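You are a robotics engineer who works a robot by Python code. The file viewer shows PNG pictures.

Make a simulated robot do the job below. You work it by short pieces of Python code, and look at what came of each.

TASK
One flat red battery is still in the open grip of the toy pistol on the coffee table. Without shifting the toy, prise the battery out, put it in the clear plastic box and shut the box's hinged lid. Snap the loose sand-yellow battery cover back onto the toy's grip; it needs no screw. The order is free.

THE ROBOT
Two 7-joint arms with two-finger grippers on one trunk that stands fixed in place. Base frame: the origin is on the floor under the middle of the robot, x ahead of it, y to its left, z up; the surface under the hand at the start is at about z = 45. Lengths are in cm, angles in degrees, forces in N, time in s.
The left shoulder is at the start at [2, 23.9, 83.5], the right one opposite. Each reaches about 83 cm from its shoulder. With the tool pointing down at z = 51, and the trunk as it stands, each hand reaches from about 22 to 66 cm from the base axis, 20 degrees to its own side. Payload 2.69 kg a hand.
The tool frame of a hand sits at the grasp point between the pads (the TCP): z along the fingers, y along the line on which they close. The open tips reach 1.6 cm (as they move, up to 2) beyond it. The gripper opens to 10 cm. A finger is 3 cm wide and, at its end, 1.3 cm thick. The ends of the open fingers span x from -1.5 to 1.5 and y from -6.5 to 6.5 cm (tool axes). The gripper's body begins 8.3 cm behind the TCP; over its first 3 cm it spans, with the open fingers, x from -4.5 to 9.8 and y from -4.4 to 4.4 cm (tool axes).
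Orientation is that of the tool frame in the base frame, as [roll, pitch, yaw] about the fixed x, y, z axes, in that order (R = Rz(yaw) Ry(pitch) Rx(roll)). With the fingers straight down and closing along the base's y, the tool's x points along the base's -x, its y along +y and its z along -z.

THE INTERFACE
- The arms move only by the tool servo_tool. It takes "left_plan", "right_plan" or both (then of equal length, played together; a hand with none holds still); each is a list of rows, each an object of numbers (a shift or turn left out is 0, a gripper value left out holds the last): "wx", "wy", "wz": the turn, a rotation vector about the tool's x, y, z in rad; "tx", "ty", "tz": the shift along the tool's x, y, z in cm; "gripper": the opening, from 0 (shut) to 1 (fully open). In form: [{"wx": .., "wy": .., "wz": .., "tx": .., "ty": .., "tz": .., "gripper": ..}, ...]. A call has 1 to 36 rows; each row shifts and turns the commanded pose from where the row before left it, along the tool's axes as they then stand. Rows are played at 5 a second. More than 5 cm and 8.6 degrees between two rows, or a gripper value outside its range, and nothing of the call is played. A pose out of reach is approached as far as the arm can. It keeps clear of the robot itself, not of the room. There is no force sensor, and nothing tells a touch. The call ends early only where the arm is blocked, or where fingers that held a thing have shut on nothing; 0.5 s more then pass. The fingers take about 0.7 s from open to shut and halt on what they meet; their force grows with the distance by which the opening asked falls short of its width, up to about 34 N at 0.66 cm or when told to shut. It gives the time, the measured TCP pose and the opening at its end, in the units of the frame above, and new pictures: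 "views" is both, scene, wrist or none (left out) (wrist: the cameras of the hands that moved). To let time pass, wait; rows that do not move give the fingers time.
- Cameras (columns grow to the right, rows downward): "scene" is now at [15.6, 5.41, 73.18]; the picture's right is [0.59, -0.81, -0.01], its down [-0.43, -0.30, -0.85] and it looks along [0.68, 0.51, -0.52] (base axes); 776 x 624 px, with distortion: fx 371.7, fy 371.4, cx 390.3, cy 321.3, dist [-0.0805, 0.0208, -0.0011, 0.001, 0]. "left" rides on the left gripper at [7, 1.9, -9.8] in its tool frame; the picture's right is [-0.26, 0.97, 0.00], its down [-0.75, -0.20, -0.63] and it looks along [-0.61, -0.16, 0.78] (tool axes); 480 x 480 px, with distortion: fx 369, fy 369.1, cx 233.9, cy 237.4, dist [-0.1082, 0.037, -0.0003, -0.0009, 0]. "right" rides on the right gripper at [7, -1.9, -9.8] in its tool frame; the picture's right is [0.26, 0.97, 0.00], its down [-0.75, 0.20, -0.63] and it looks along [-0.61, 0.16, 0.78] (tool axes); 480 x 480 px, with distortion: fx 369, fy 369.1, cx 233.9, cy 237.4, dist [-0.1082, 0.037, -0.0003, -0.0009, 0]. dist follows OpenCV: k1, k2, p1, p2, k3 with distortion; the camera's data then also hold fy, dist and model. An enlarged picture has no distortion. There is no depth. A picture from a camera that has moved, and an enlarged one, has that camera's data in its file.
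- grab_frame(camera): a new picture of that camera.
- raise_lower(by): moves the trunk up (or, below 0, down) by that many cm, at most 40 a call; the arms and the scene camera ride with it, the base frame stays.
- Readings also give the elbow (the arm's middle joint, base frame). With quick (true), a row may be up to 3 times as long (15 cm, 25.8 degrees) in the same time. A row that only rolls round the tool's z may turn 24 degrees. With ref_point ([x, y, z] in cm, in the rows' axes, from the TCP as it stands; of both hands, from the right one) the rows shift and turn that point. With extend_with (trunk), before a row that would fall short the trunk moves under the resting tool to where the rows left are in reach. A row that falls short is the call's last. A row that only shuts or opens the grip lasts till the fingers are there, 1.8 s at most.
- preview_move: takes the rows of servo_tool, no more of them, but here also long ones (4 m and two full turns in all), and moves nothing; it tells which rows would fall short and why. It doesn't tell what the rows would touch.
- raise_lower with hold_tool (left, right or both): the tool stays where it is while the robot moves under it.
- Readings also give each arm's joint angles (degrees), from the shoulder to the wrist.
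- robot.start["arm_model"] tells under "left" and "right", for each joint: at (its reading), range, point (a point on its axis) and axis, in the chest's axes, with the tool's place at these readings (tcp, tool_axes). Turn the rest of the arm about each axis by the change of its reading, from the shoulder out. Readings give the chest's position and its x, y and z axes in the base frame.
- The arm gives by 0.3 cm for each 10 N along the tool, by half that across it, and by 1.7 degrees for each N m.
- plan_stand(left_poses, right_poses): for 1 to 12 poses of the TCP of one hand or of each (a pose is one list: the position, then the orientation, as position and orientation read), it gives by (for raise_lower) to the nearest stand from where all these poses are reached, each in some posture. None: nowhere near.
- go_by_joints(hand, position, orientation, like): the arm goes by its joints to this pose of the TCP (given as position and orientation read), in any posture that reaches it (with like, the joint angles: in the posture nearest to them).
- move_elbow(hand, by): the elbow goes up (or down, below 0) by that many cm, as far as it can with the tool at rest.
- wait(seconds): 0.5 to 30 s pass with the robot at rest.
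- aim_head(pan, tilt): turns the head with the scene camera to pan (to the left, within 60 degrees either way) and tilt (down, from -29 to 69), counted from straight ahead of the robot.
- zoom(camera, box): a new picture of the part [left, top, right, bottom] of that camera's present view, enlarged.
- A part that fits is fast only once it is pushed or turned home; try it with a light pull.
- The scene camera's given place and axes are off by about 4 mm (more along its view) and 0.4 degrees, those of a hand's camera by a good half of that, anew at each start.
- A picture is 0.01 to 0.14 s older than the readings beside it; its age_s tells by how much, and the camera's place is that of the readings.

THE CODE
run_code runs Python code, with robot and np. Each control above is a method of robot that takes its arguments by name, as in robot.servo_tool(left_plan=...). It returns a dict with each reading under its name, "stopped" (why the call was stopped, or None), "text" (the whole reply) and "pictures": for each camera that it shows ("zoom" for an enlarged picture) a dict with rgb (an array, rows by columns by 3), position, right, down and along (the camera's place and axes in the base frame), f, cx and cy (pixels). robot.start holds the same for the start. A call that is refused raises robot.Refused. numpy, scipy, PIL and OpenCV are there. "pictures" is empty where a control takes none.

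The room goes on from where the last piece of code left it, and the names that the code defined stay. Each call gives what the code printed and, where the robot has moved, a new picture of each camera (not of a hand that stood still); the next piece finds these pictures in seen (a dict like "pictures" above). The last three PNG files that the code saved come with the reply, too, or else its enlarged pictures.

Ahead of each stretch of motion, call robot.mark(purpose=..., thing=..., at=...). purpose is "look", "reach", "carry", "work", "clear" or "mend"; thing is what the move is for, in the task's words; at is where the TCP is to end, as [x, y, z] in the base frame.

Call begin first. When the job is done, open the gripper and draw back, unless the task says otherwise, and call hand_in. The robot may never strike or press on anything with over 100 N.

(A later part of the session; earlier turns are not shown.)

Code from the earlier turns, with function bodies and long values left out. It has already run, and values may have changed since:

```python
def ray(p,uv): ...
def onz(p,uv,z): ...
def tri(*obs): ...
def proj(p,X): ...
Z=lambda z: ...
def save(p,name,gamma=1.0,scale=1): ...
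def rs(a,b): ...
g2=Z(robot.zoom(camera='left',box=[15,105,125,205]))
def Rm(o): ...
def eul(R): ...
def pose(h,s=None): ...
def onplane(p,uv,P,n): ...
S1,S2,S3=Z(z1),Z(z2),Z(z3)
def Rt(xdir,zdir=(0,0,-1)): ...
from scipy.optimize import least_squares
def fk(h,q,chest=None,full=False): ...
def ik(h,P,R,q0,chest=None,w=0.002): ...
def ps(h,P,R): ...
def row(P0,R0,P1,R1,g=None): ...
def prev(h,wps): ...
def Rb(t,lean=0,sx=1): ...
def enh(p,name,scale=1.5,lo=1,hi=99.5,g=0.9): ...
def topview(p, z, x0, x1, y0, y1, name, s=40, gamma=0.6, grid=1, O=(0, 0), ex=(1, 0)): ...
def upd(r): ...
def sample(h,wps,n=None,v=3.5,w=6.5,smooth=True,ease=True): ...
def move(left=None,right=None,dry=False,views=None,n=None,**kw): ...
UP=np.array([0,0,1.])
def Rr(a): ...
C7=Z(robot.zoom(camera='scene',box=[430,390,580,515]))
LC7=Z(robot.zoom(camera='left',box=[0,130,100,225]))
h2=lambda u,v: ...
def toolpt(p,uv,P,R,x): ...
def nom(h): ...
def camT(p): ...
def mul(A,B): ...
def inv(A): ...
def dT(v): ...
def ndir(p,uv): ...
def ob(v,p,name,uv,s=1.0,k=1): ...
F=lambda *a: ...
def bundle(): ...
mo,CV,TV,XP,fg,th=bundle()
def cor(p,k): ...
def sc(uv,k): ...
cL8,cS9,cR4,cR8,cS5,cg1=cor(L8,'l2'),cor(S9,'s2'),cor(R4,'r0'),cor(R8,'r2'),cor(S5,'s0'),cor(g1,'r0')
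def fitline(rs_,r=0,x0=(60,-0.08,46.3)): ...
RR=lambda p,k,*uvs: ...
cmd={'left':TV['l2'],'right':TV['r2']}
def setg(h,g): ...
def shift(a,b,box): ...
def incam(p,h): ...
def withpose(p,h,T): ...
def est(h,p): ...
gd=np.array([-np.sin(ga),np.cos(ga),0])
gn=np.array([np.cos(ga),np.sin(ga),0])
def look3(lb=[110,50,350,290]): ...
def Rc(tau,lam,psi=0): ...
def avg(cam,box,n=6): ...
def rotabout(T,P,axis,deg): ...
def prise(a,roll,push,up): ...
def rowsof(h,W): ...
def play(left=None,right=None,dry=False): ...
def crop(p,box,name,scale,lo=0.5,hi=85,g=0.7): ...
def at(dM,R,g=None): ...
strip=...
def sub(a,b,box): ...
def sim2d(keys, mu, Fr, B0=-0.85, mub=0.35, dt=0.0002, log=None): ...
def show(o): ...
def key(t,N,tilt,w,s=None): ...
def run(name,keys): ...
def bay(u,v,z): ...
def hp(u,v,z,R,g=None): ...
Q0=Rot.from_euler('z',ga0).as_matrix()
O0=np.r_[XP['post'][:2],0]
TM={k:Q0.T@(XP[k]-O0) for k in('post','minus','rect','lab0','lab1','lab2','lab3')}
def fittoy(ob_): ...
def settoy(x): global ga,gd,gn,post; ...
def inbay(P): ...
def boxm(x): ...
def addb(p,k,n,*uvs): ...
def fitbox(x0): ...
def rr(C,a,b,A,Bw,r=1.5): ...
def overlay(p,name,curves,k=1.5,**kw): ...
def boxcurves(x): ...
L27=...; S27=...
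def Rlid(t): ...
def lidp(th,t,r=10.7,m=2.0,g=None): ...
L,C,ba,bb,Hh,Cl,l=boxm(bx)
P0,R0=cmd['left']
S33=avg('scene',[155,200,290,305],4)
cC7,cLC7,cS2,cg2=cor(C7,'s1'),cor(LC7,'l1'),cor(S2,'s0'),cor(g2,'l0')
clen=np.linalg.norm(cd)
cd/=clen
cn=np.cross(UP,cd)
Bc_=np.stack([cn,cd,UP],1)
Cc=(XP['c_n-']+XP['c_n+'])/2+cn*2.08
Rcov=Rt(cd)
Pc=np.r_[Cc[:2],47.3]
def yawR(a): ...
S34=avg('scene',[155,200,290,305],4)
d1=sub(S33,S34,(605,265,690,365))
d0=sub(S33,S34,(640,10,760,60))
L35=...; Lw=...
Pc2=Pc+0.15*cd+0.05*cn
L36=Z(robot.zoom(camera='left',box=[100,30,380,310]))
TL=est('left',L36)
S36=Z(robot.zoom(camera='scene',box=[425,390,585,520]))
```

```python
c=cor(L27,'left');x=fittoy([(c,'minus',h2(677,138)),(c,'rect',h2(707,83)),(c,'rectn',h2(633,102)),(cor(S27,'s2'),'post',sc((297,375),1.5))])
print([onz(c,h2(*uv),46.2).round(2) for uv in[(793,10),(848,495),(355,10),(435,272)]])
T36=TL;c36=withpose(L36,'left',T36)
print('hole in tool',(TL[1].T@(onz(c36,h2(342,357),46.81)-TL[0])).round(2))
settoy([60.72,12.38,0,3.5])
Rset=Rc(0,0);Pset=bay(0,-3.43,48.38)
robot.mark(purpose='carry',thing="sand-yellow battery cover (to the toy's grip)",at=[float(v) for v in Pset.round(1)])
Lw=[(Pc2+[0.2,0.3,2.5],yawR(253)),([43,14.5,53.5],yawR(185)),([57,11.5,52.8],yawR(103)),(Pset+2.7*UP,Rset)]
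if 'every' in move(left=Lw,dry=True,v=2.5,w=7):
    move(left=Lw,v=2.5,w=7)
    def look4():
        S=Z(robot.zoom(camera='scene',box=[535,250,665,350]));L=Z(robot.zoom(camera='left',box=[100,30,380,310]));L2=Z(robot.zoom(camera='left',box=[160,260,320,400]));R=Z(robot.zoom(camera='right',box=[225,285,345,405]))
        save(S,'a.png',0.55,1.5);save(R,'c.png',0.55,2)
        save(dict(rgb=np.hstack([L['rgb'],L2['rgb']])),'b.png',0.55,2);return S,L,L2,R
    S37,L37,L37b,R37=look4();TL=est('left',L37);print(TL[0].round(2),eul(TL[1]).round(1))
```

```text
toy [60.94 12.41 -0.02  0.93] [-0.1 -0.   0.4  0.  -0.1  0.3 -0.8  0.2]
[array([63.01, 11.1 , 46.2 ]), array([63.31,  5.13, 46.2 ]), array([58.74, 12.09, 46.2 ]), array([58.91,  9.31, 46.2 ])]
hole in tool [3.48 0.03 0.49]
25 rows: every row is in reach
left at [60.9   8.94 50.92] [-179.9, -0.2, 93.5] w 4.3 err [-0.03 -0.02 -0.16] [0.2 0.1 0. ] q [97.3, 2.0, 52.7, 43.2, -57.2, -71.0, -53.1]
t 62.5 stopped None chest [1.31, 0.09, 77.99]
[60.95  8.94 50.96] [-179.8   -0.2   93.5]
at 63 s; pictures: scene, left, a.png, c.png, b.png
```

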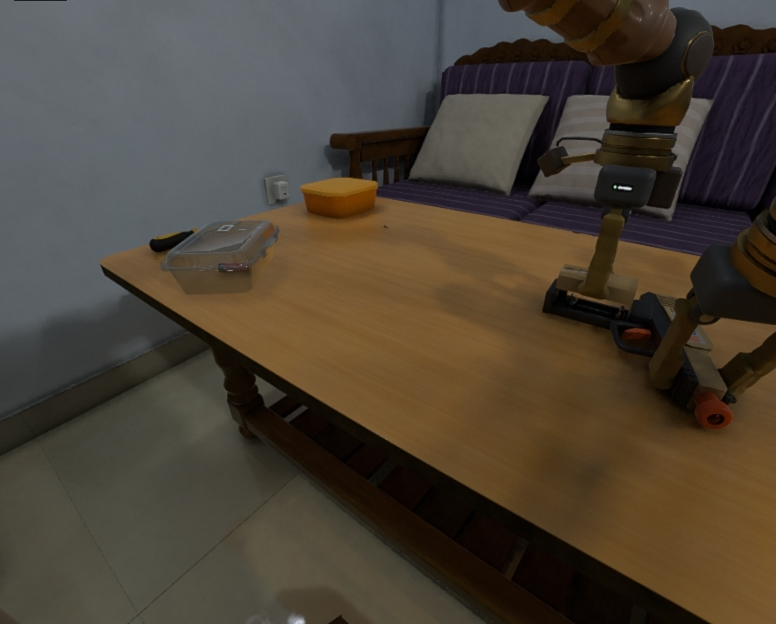

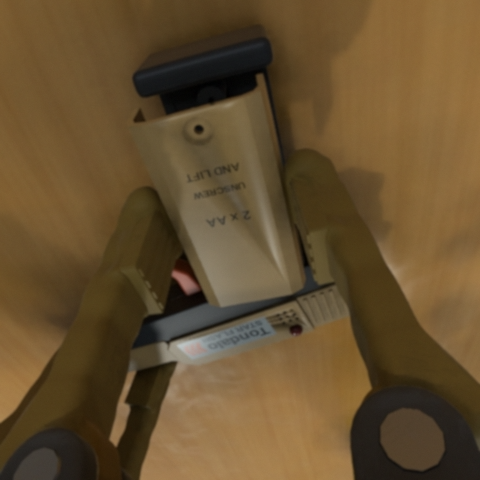

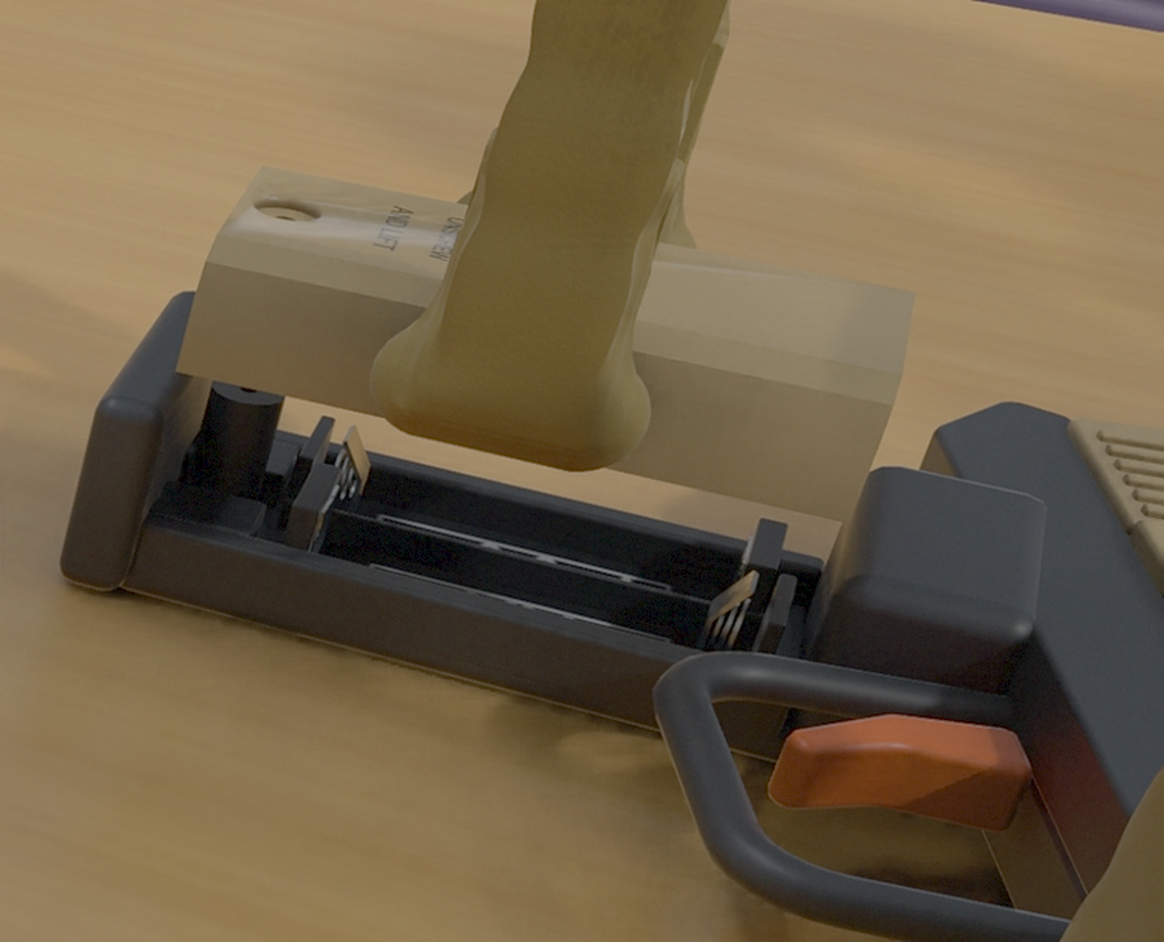

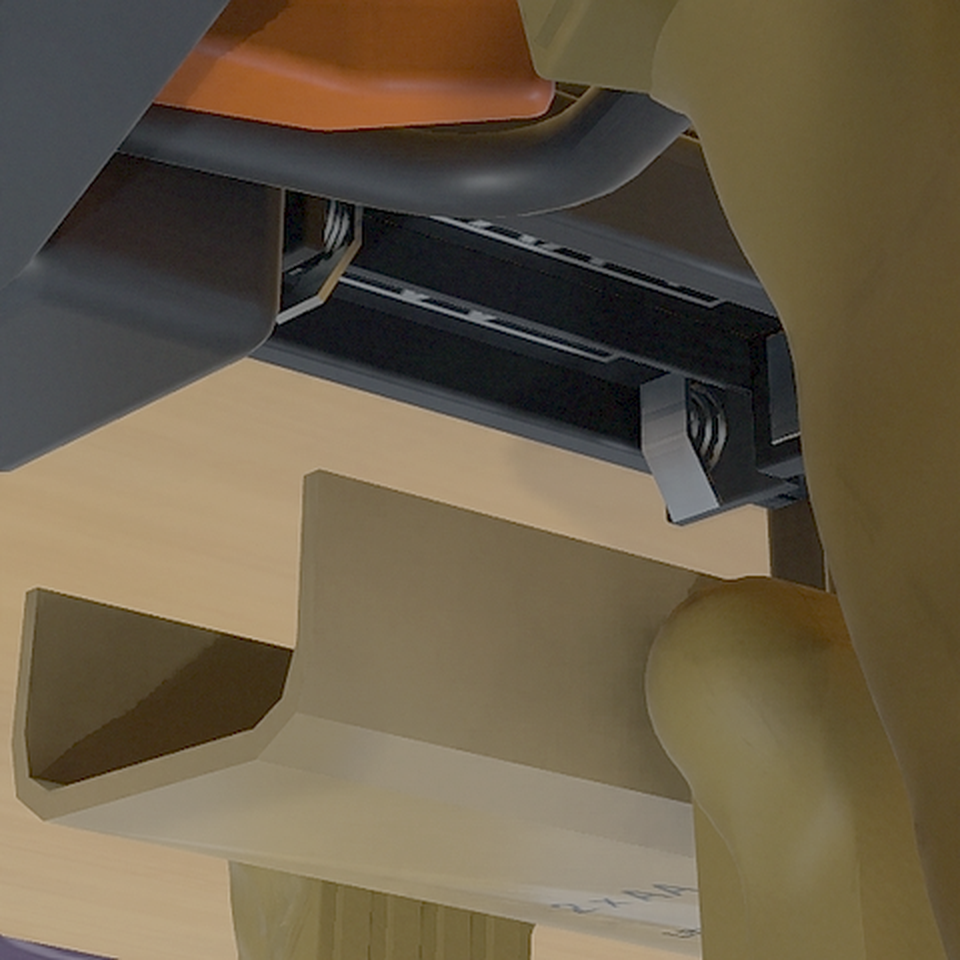

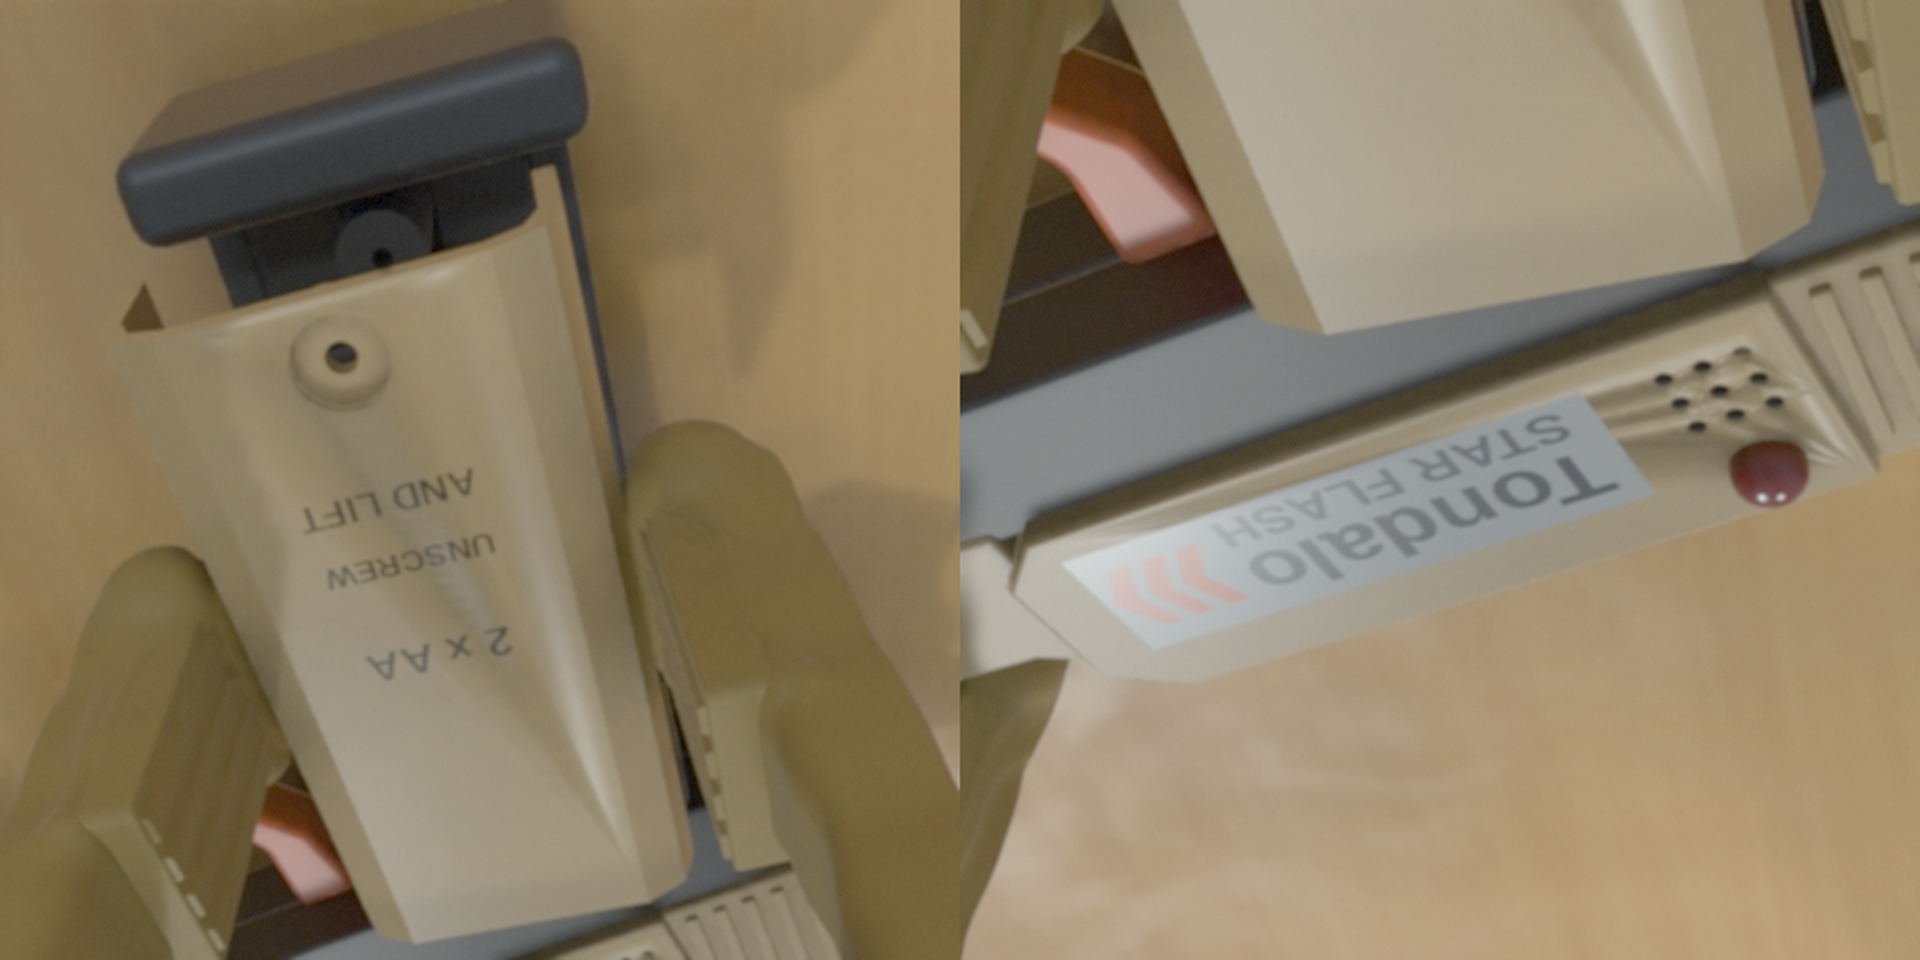

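```python
c=withpose(L37,'left',TL);c2=withpose(L37b,'left',TL)
x=fittoy([(c,'post',h2(382,258))]+[(c2,f'lab{i}',h2(uv[0]-960,uv[1])) for i,uv in enumerate([(1153,650),(1061,562),(1657,494),(1583,395)])])
settoy(x)
CP={'hole':((342,357),1.68),'bot +far':((554,166),0),'bot +near':((136,286),0),'top -near':((415,943),1.82),'top -far':((647,903),1.82),'top +far':((497,250),1.82),'sh -near':((385,937),1.55),'sh -far':((686,877),1.55),'sh +near':((107,346),1.55),'sh +far':((548,222),1.55)}
CT_={k:T36[1].T@(onz(c36,h2(*uv),45.13+h)-T36[0]) for k,(uv,h) in CP.items()}
for k,v in CT_.items():print(k,v.round(2),inbay(TL[0]+TL[1]@v))
print('bay ends in toy frame')
for k,p,uv,z in[('plate in R',cR4,h2(793,372),46.05),('plate in R',cR4,h2(725,654),46.2),('block R',cR4,h2(146,290),46.2),('block R',cR4,h2(107,550),46.2),('block L',cL8,h2(410,845),46.2),('plate top L',cL8,h2(260,251),48.0),('plate top L',cL8,h2(580,166),48.0)]:
    print(k,(Q0.T@(onz(p,uv,z)-O0)).round(2))
print('now plate',inbay(onz(c,h2(250,228),48.0+x[2])),inbay(onz(c,h2(530,152),48.0+x[2])),'walls',inbay(onz(c,h2(209,240),46.15+x[2])),inbay(onz(c,h2(568,148),46.15+x[2])),inbay(onz(c,h2(624,455),46.15+x[2])))
cS=cor(S37,'scene');Pw=bay(-2.1,0,46)
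for k,uv in[('cover +',(176,371)),('cover -',(843,521)),('cover - sh',(893,403)),('wall + bot',(126,590)),('wall + top',(142,530)),('wall - bot',(779,758)),('block edge',(812,650))]: print(k,inbay(onplane(cS,sc(uv,1.5),Pw,gn)))
```

```text
toy [60.95 12.3  -0.    2.83] [ 0.1 -0.3  0.6  0.1  0.4  0.1 -1.  -0.1 -0.1  0.3]
hole [3.48 0.03 0.49] [-0.18  0.12 50.48]
bot +far [4.07 2.15 2.19] [ 1.93  0.74 48.78]
bot +near [ 4.05 -2.02  2.16] [-2.24  0.68 48.82]
top -near [-3.97 -1.48  0.34] [-1.59 -7.34 50.62]
top -far [-4.01  1.46  0.36] [ 1.34 -7.35 50.59]
top +far [4.06 1.56 0.36] [ 1.34  0.72 50.6 ]
sh -near [-4.06 -1.91  0.6 ] [-2.03 -7.43 50.35]
sh -far [-3.98  1.98  0.63] [ 1.86 -7.31 50.31]
sh +near [ 4.06 -1.95  0.61] [-2.16  0.68 50.37]
sh +far [4.08 2.   0.64] [ 1.79  0.75 50.33]
bay ends in toy frame
plate in R [-2.1   0.64 46.05]
plate in R [ 2.07  0.7  46.2 ]
block R [-1.76 -7.53 46.2 ]
block R [ 2.05 -7.54 46.2 ]
block L [-2.06 -7.51 46.2 ]
plate top L [-1.3   0.72 48.  ]
plate top L [ 1.73  0.73 48.  ]
now plate [-1.17  0.71 48.  ] [ 1.73  0.72 48.  ] walls [-2.12  0.23 46.15] [ 2.13  0.18 46.15] [ 2.13 -3.69 46.15]
cover + [-2.1   0.77 48.57]
cover - [-2.1  -7.35 48.64]
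cover - sh [-2.1  -7.38 50.33]
wall + bot [-2.1   0.69 45.05]
wall + top [-2.1   0.68 46.05]
wall - bot [-2.1  -7.65 45.14]
block edge [-2.1  -7.55 46.79]
at 63 s; pictures: none, as the robot has not moved
```

```python
cmd['left']=TL;Rset=Rc(0,0,0.05);Pa=TL[0]+0.15*gn-0.11*gd
Lw=[(Pa-0.25*UP,Rset),(Pa-0.7*UP,Rset),(Pa-1.25*UP,Rset),(Pa-1.7*UP,Rset)]
if 'every' in play(left=Lw+[(Pa-3.2*UP,Rset)],dry=True):
    play(left=Lw);S38,L38,L38b,R38=look4();TL=est('left',L38);print(inbay(TL[0]),eul(TL[1]).round(1),sub(L37,L38,(140,150,260,350)))
```

```text
every row is in reach
left at [61.05  8.87 49.13] [-179.6, 0.0, 93.0] w 4.3 err [-0.06  0.03 -0.13] [-0.   0.4  0.1] q [94.7, 0.6, 52.4, 39.6, -56.9, -70.7, -55.1]
t 63.8 stopped None
[-0.02 -3.41 49.19] [-179.5   -0.    93. ] (-0.3, -6.2, 0.86)
at 64 s; pictures: scene, left, a.png, c.png, b.png
```

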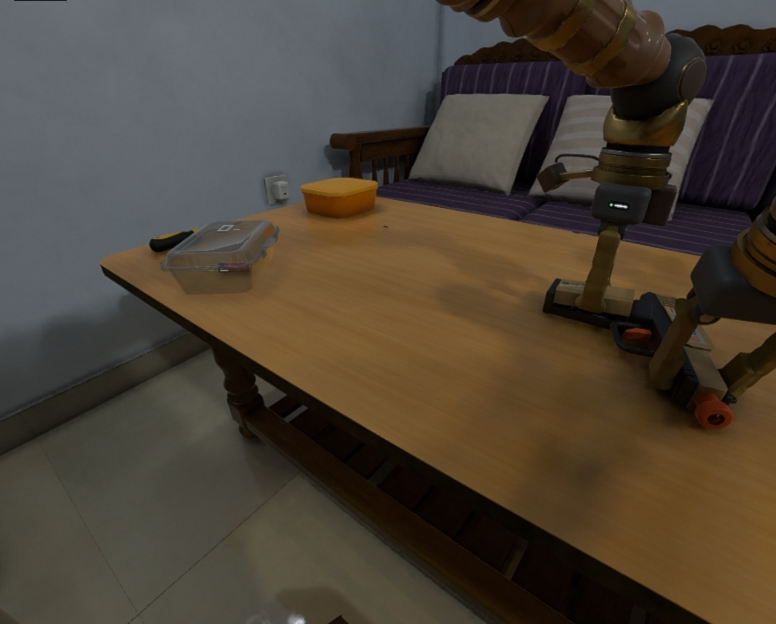

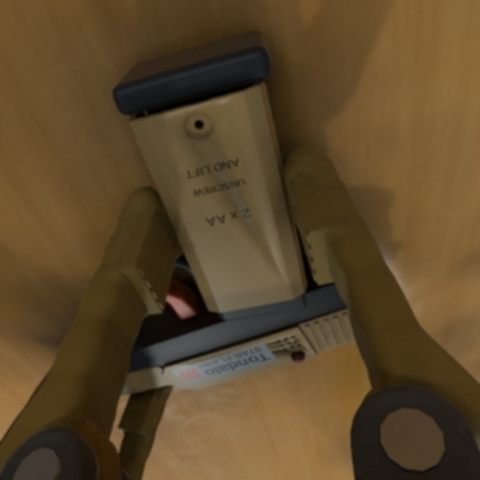

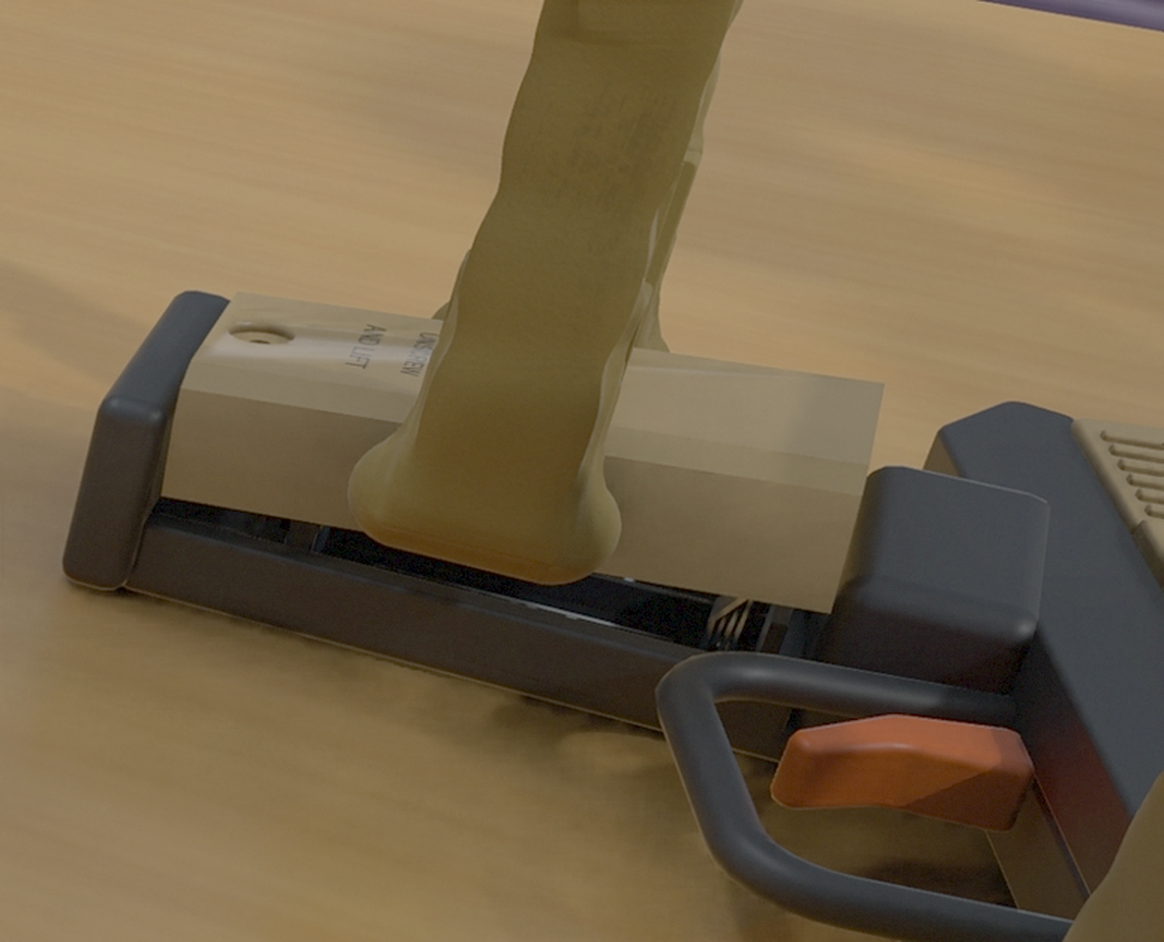

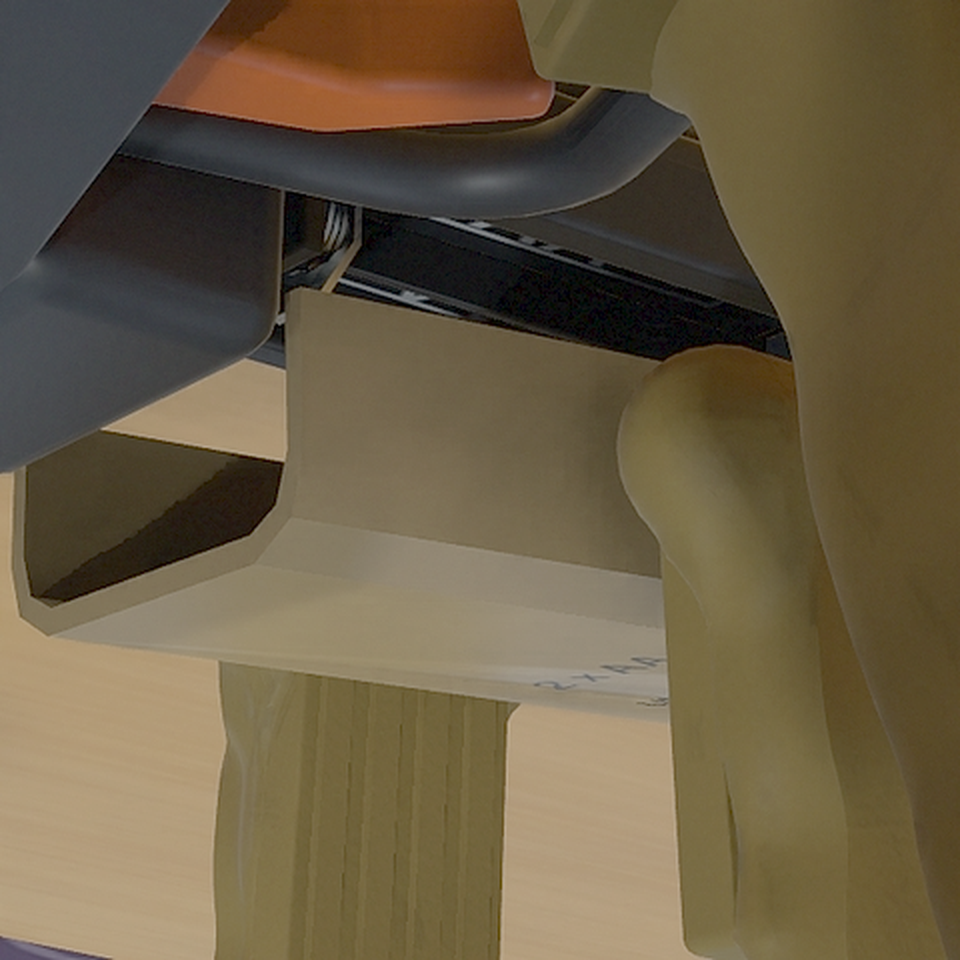

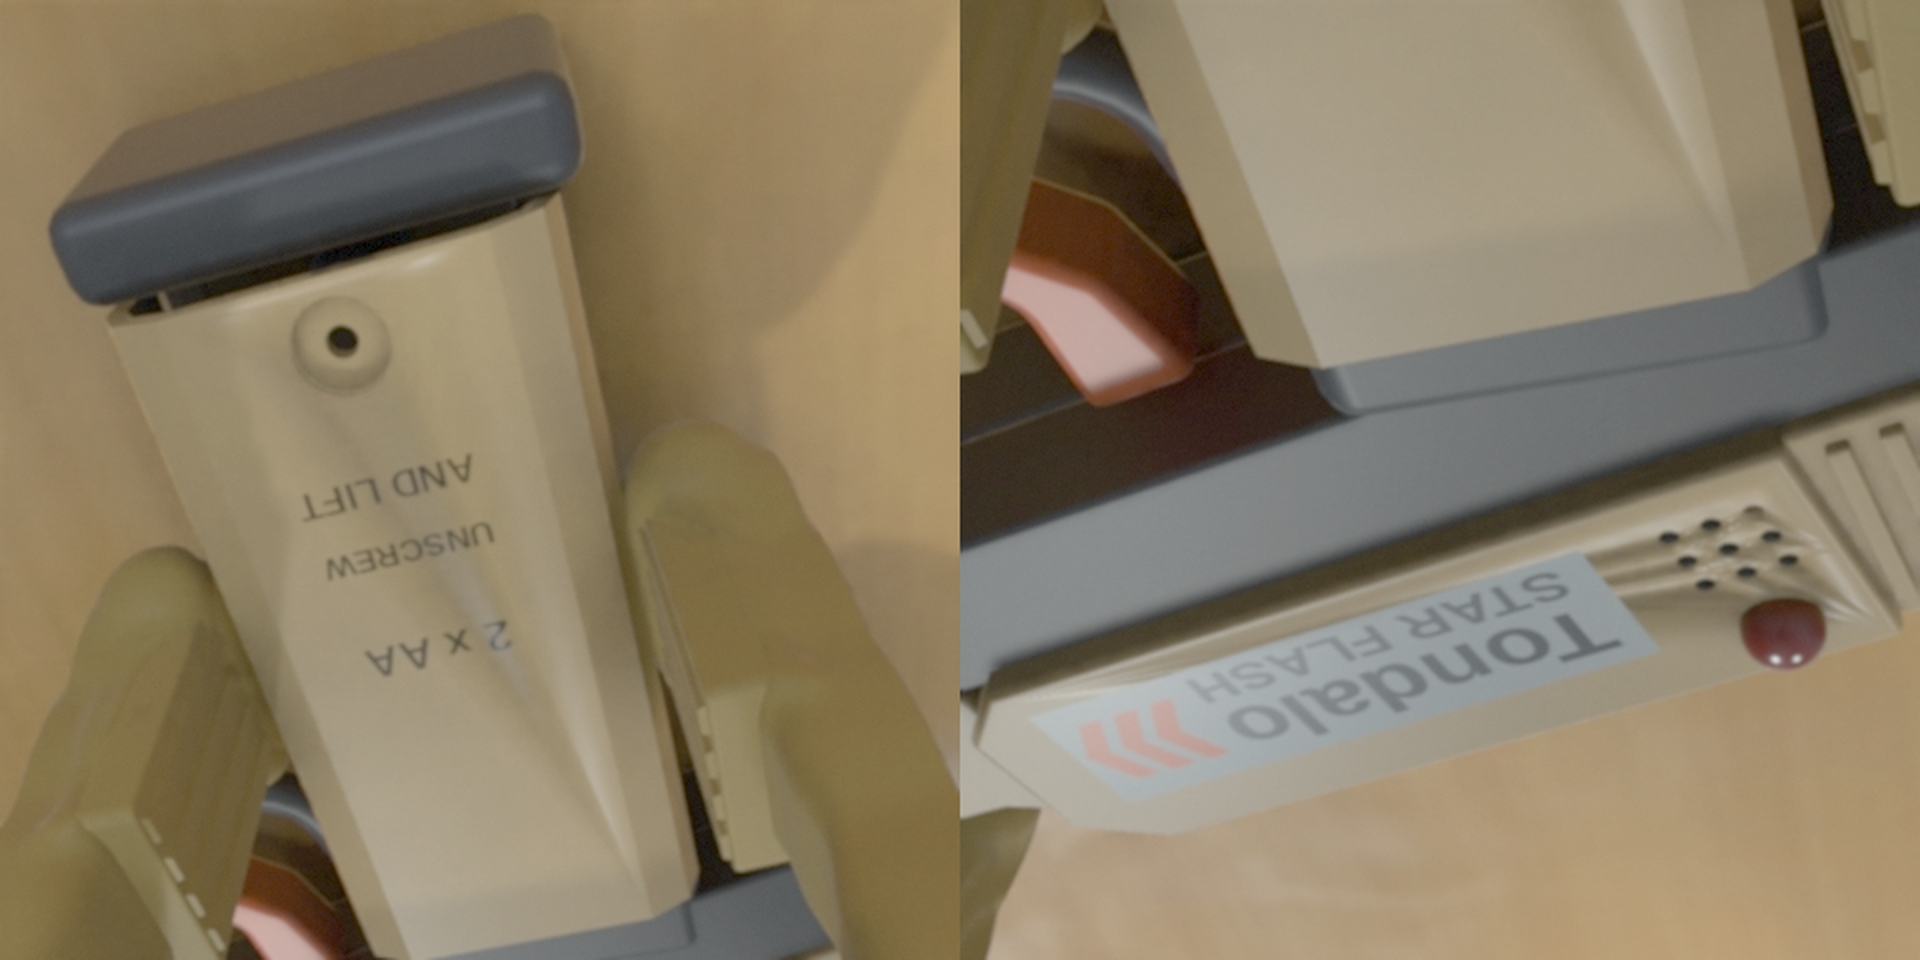

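```python
def scov(S,d):
    cS=cor(S,'scene');Pw=bay(-2.1,0,46)
    for k,uv in d: print(k,inbay(onplane(cS,sc(uv,1.5),Pw,gn)))
scov(S38,[('cover +',(160,496)),('cover -',(831,613)),('cover - sh',(864,494)),('cover + sh',(179,390)),('wall + bot',(128,590)),('wall + top',(143,530)),('block edge',(814,650))])
CM={k:np.array([v[0]-0.035,v[1]-0.03,v[2]-2.17]) for k,v in CT_.items()}
def fitcover(ob_,T):
    def f(x):
        A=mul(T,mul((np.array([0.035,0.03,2.17]),np.eye(3)),dT(x)))
        return np.r_[np.concatenate([(proj(p,A[0]+A[1]@CM[k])[0]-uv)/p['f']*700 for p,k,uv in ob_]),x[3]/1.0,x[1]/0.1]
    s=least_squares(f,np.zeros(6));A=mul(T,mul((np.array([0.035,0.03,2.17]),np.eye(3)),dT(s.x)));print('cover in hand',s.x.round(2),s.fun.round(1));return A
c=withpose(L38,'left',TL);c2=withpose(L38b,'left',TL);b2=lambda u,v:h2(u-960,v)
A=fitcover([(c,'hole',h2(342,341)),(c,'sh +near',h2(108,322)),(c,'sh +far',h2(546,205)),(c2,'top -near',b2(1321,368)),(c2,'top -far',b2(1750,288)),(c2,'sh -near',b2(1256,356)),(c2,'sh -far',b2(1819,247))],TL)
print(inbay(A[0]),eul(A[1]).round(1),inbay(A[0]+A[1]@[4.05,0,0]),inbay(A[0]+A[1]@[-4.05,0,0]))
print([inbay(onz(c2,b2(*uv),48.15))-TM[f'lab{i}'].round(2) for i,uv in enumerate([(1130,803),(1029,713),(1659,647),(1582,553)])])
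print('plate',inbay(onz(c,h2(200,283),48.0)),inbay(onz(c,h2(500,201),48.0)))
```

```text
cover + [-2.1   0.56 46.63]
cover - [-2.1  -7.59 47.35]
cover - sh [-2.1  -7.45 49.05]
cover + sh [-2.1   0.67 48.29]
wall + bot [-2.1   0.67 45.05]
wall + top [-2.1   0.67 46.04]
block edge [-2.1  -7.57 46.78]
cover in hand [ 0.01  0.01 -0.12  0.22 -4.02  0.19] [-0.3 -1.6  0.1  2.4  0.8 -1.2 -0.8 -0.9 -1.8  1.6  2.6  0.  -0.9 -0.1  0.2  0.1]
[ 0.   -3.36 47.14] [-179.3    4.    92.9] [-0.    0.68 46.86] [ 0.01 -7.4  47.43]
[array([ 0.01,  0.13, -0.01]), array([0.06, 0.21, 0.02]), array([-0.01,  0.17,  0.  ]), array([-0.01,  0.07, -0.04])]
plate [-1.17  0.78 48.  ] [ 1.6   0.79 48.  ]
at 64 s; pictures: none, as the robot has not moved
```

```python
robot.mark(purpose='work',thing="sand-yellow battery cover (press it onto the grip)",at=[float(v) for v in (cmd['left'][0]-0.95*UP).round(1)])
T0=cmd['left'];piv=A[0]+0.8*UP
def dn(d,a):
    T=rotabout(T0,piv,gn,a);return (T[0]-d*UP+0.02*gd,T[1])
Lw=[dn(0.25,1.2),dn(0.6,2.4),dn(0.95,3.0),dn(1.2,3.0)]
if 'every' in play(left=Lw,dry=True):
    play(left=Lw);S39,L39,L39b,R39=look4();TL=est('left',L39);print(inbay(TL[0]),eul(TL[1]).round(1))
```

```text
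every row is in reach
left at [61.    8.85 48.4 ] [-179.9, -3.0, 93.0] w 4.3 err [-0.11  0.06  0.35] [-0.   0.1  0.1] q [93.6, -1.8, 50.7, 37.0, -57.9, -71.6, -54.6]
t 64.8 stopped None
[-0.08 -3.45 48.47] [-179.9   -3.    93. ]
at 65 s; pictures: scene, left, a.png, c.png, b.png
```

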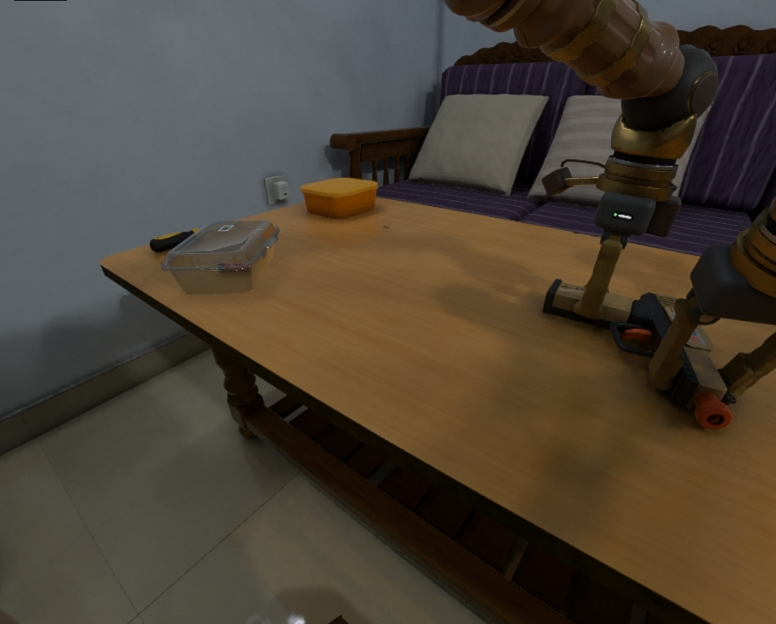

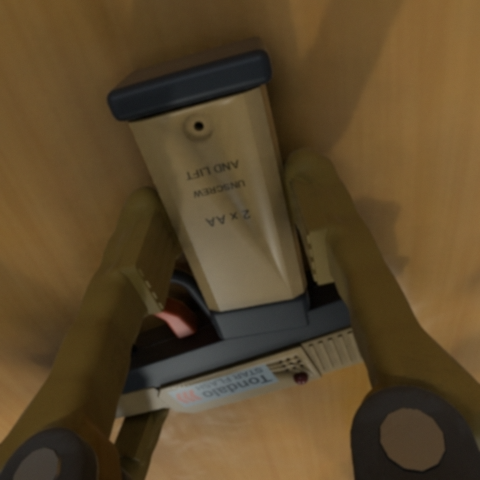

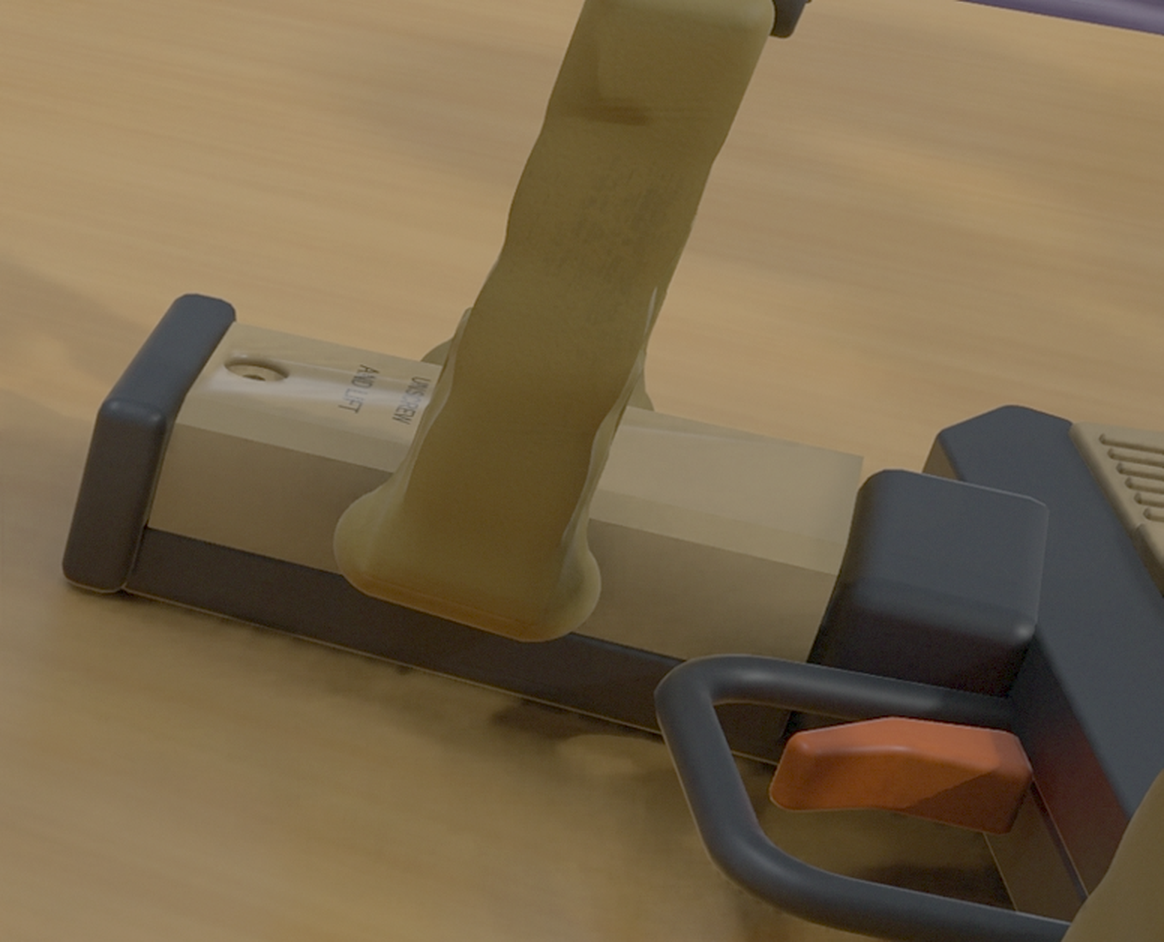

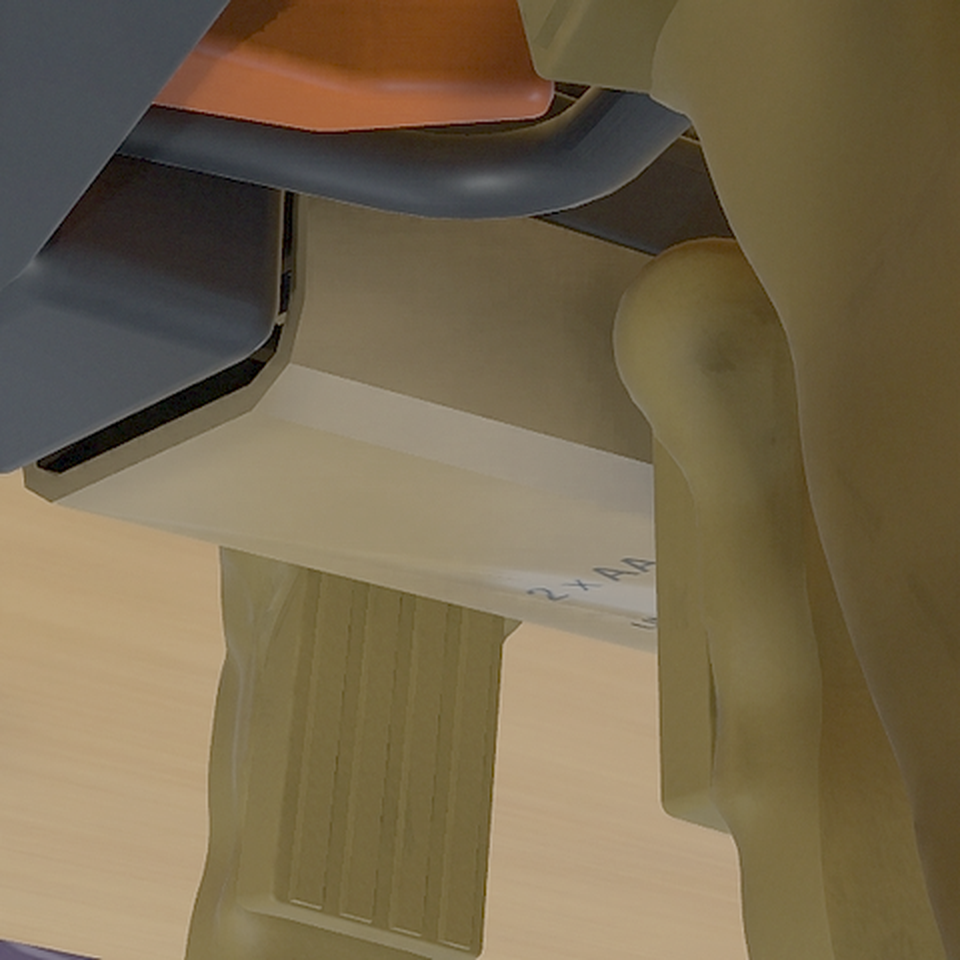

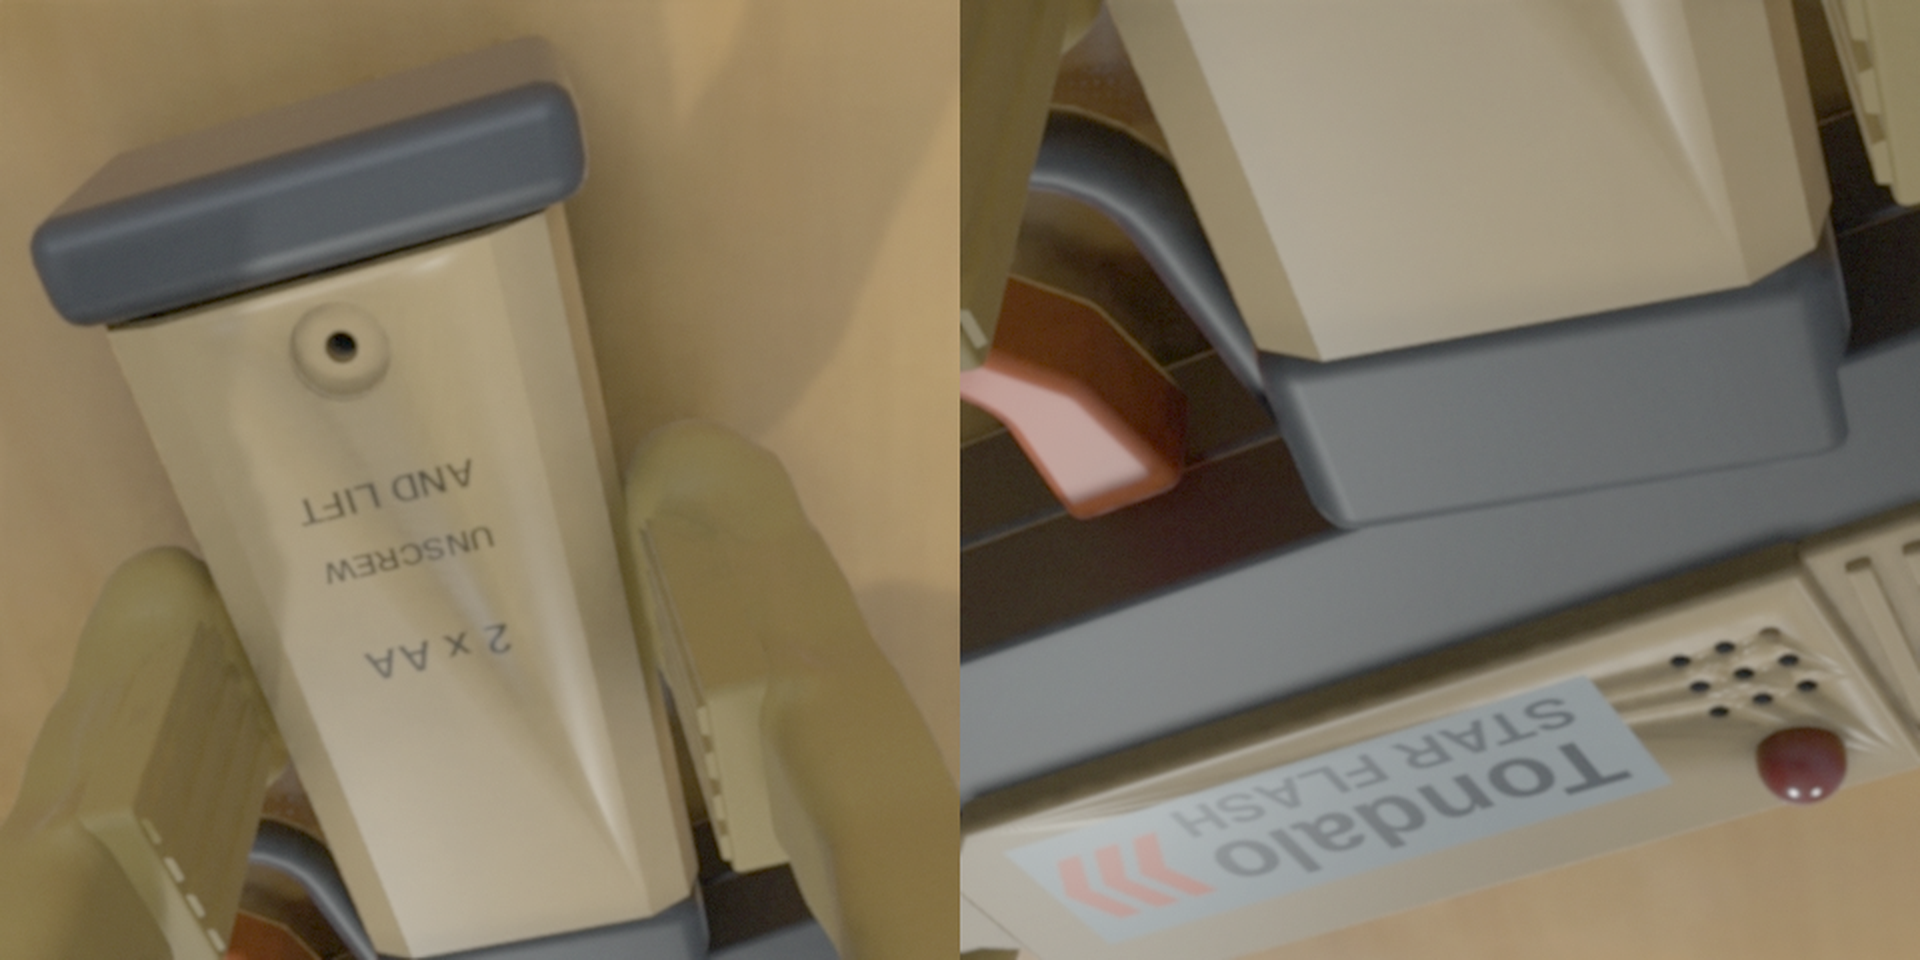

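```python
play(left=[dn(1.4,3.0),dn(1.58,3.0)]);S40,L40,L40b,R40=look4();TL=est('left',L40);print(inbay(TL[0]),eul(TL[1]).round(1))
def rel(Sa,Sb,Ra,Rb_):
    print('S plate',sub(Sa,Sb,(45,250,105,300)),'hole',sub(Sa,Sb,(145,232,200,260)),'cover end',sub(Sa,Sb,(535,292,578,318)),'trigger',sub(Sa,Sb,(505,470,700,560)),'finger',sub(Sa,Sb,(330,380,405,432)))
    print('R cover',sub(Ra,Rb_,(8,238,60,265)),'trigger',sub(Ra,Rb_,(100,30,250,90)))
rel(S39,S40,R39,R40)
```

```text
left at [61.    8.85 48.39] [-179.9, -3.0, 93.0] w 4.3 err [-0.11  0.06  0.72] [-0.   0.1  0.1] q [93.4, -1.9, 50.7, 36.6, -57.8, -71.7, -54.9]
t 65.6 stopped None
[-0.07 -3.45 48.46] [-179.9   -3.    93. ]
S plate (-0.0, 1.2, 1.0) hole (0.1, 1.6, 0.98) cover end (-1.1, 2.2, 0.97) trigger (-1.0, 1.4, 0.99) finger (-1.0, 1.7, 0.99)
R cover (0.1, -1.2, 0.99) trigger (0.7, -0.2, 0.99)
at 66 s; pictures: scene, a.png, c.png, b.png
```

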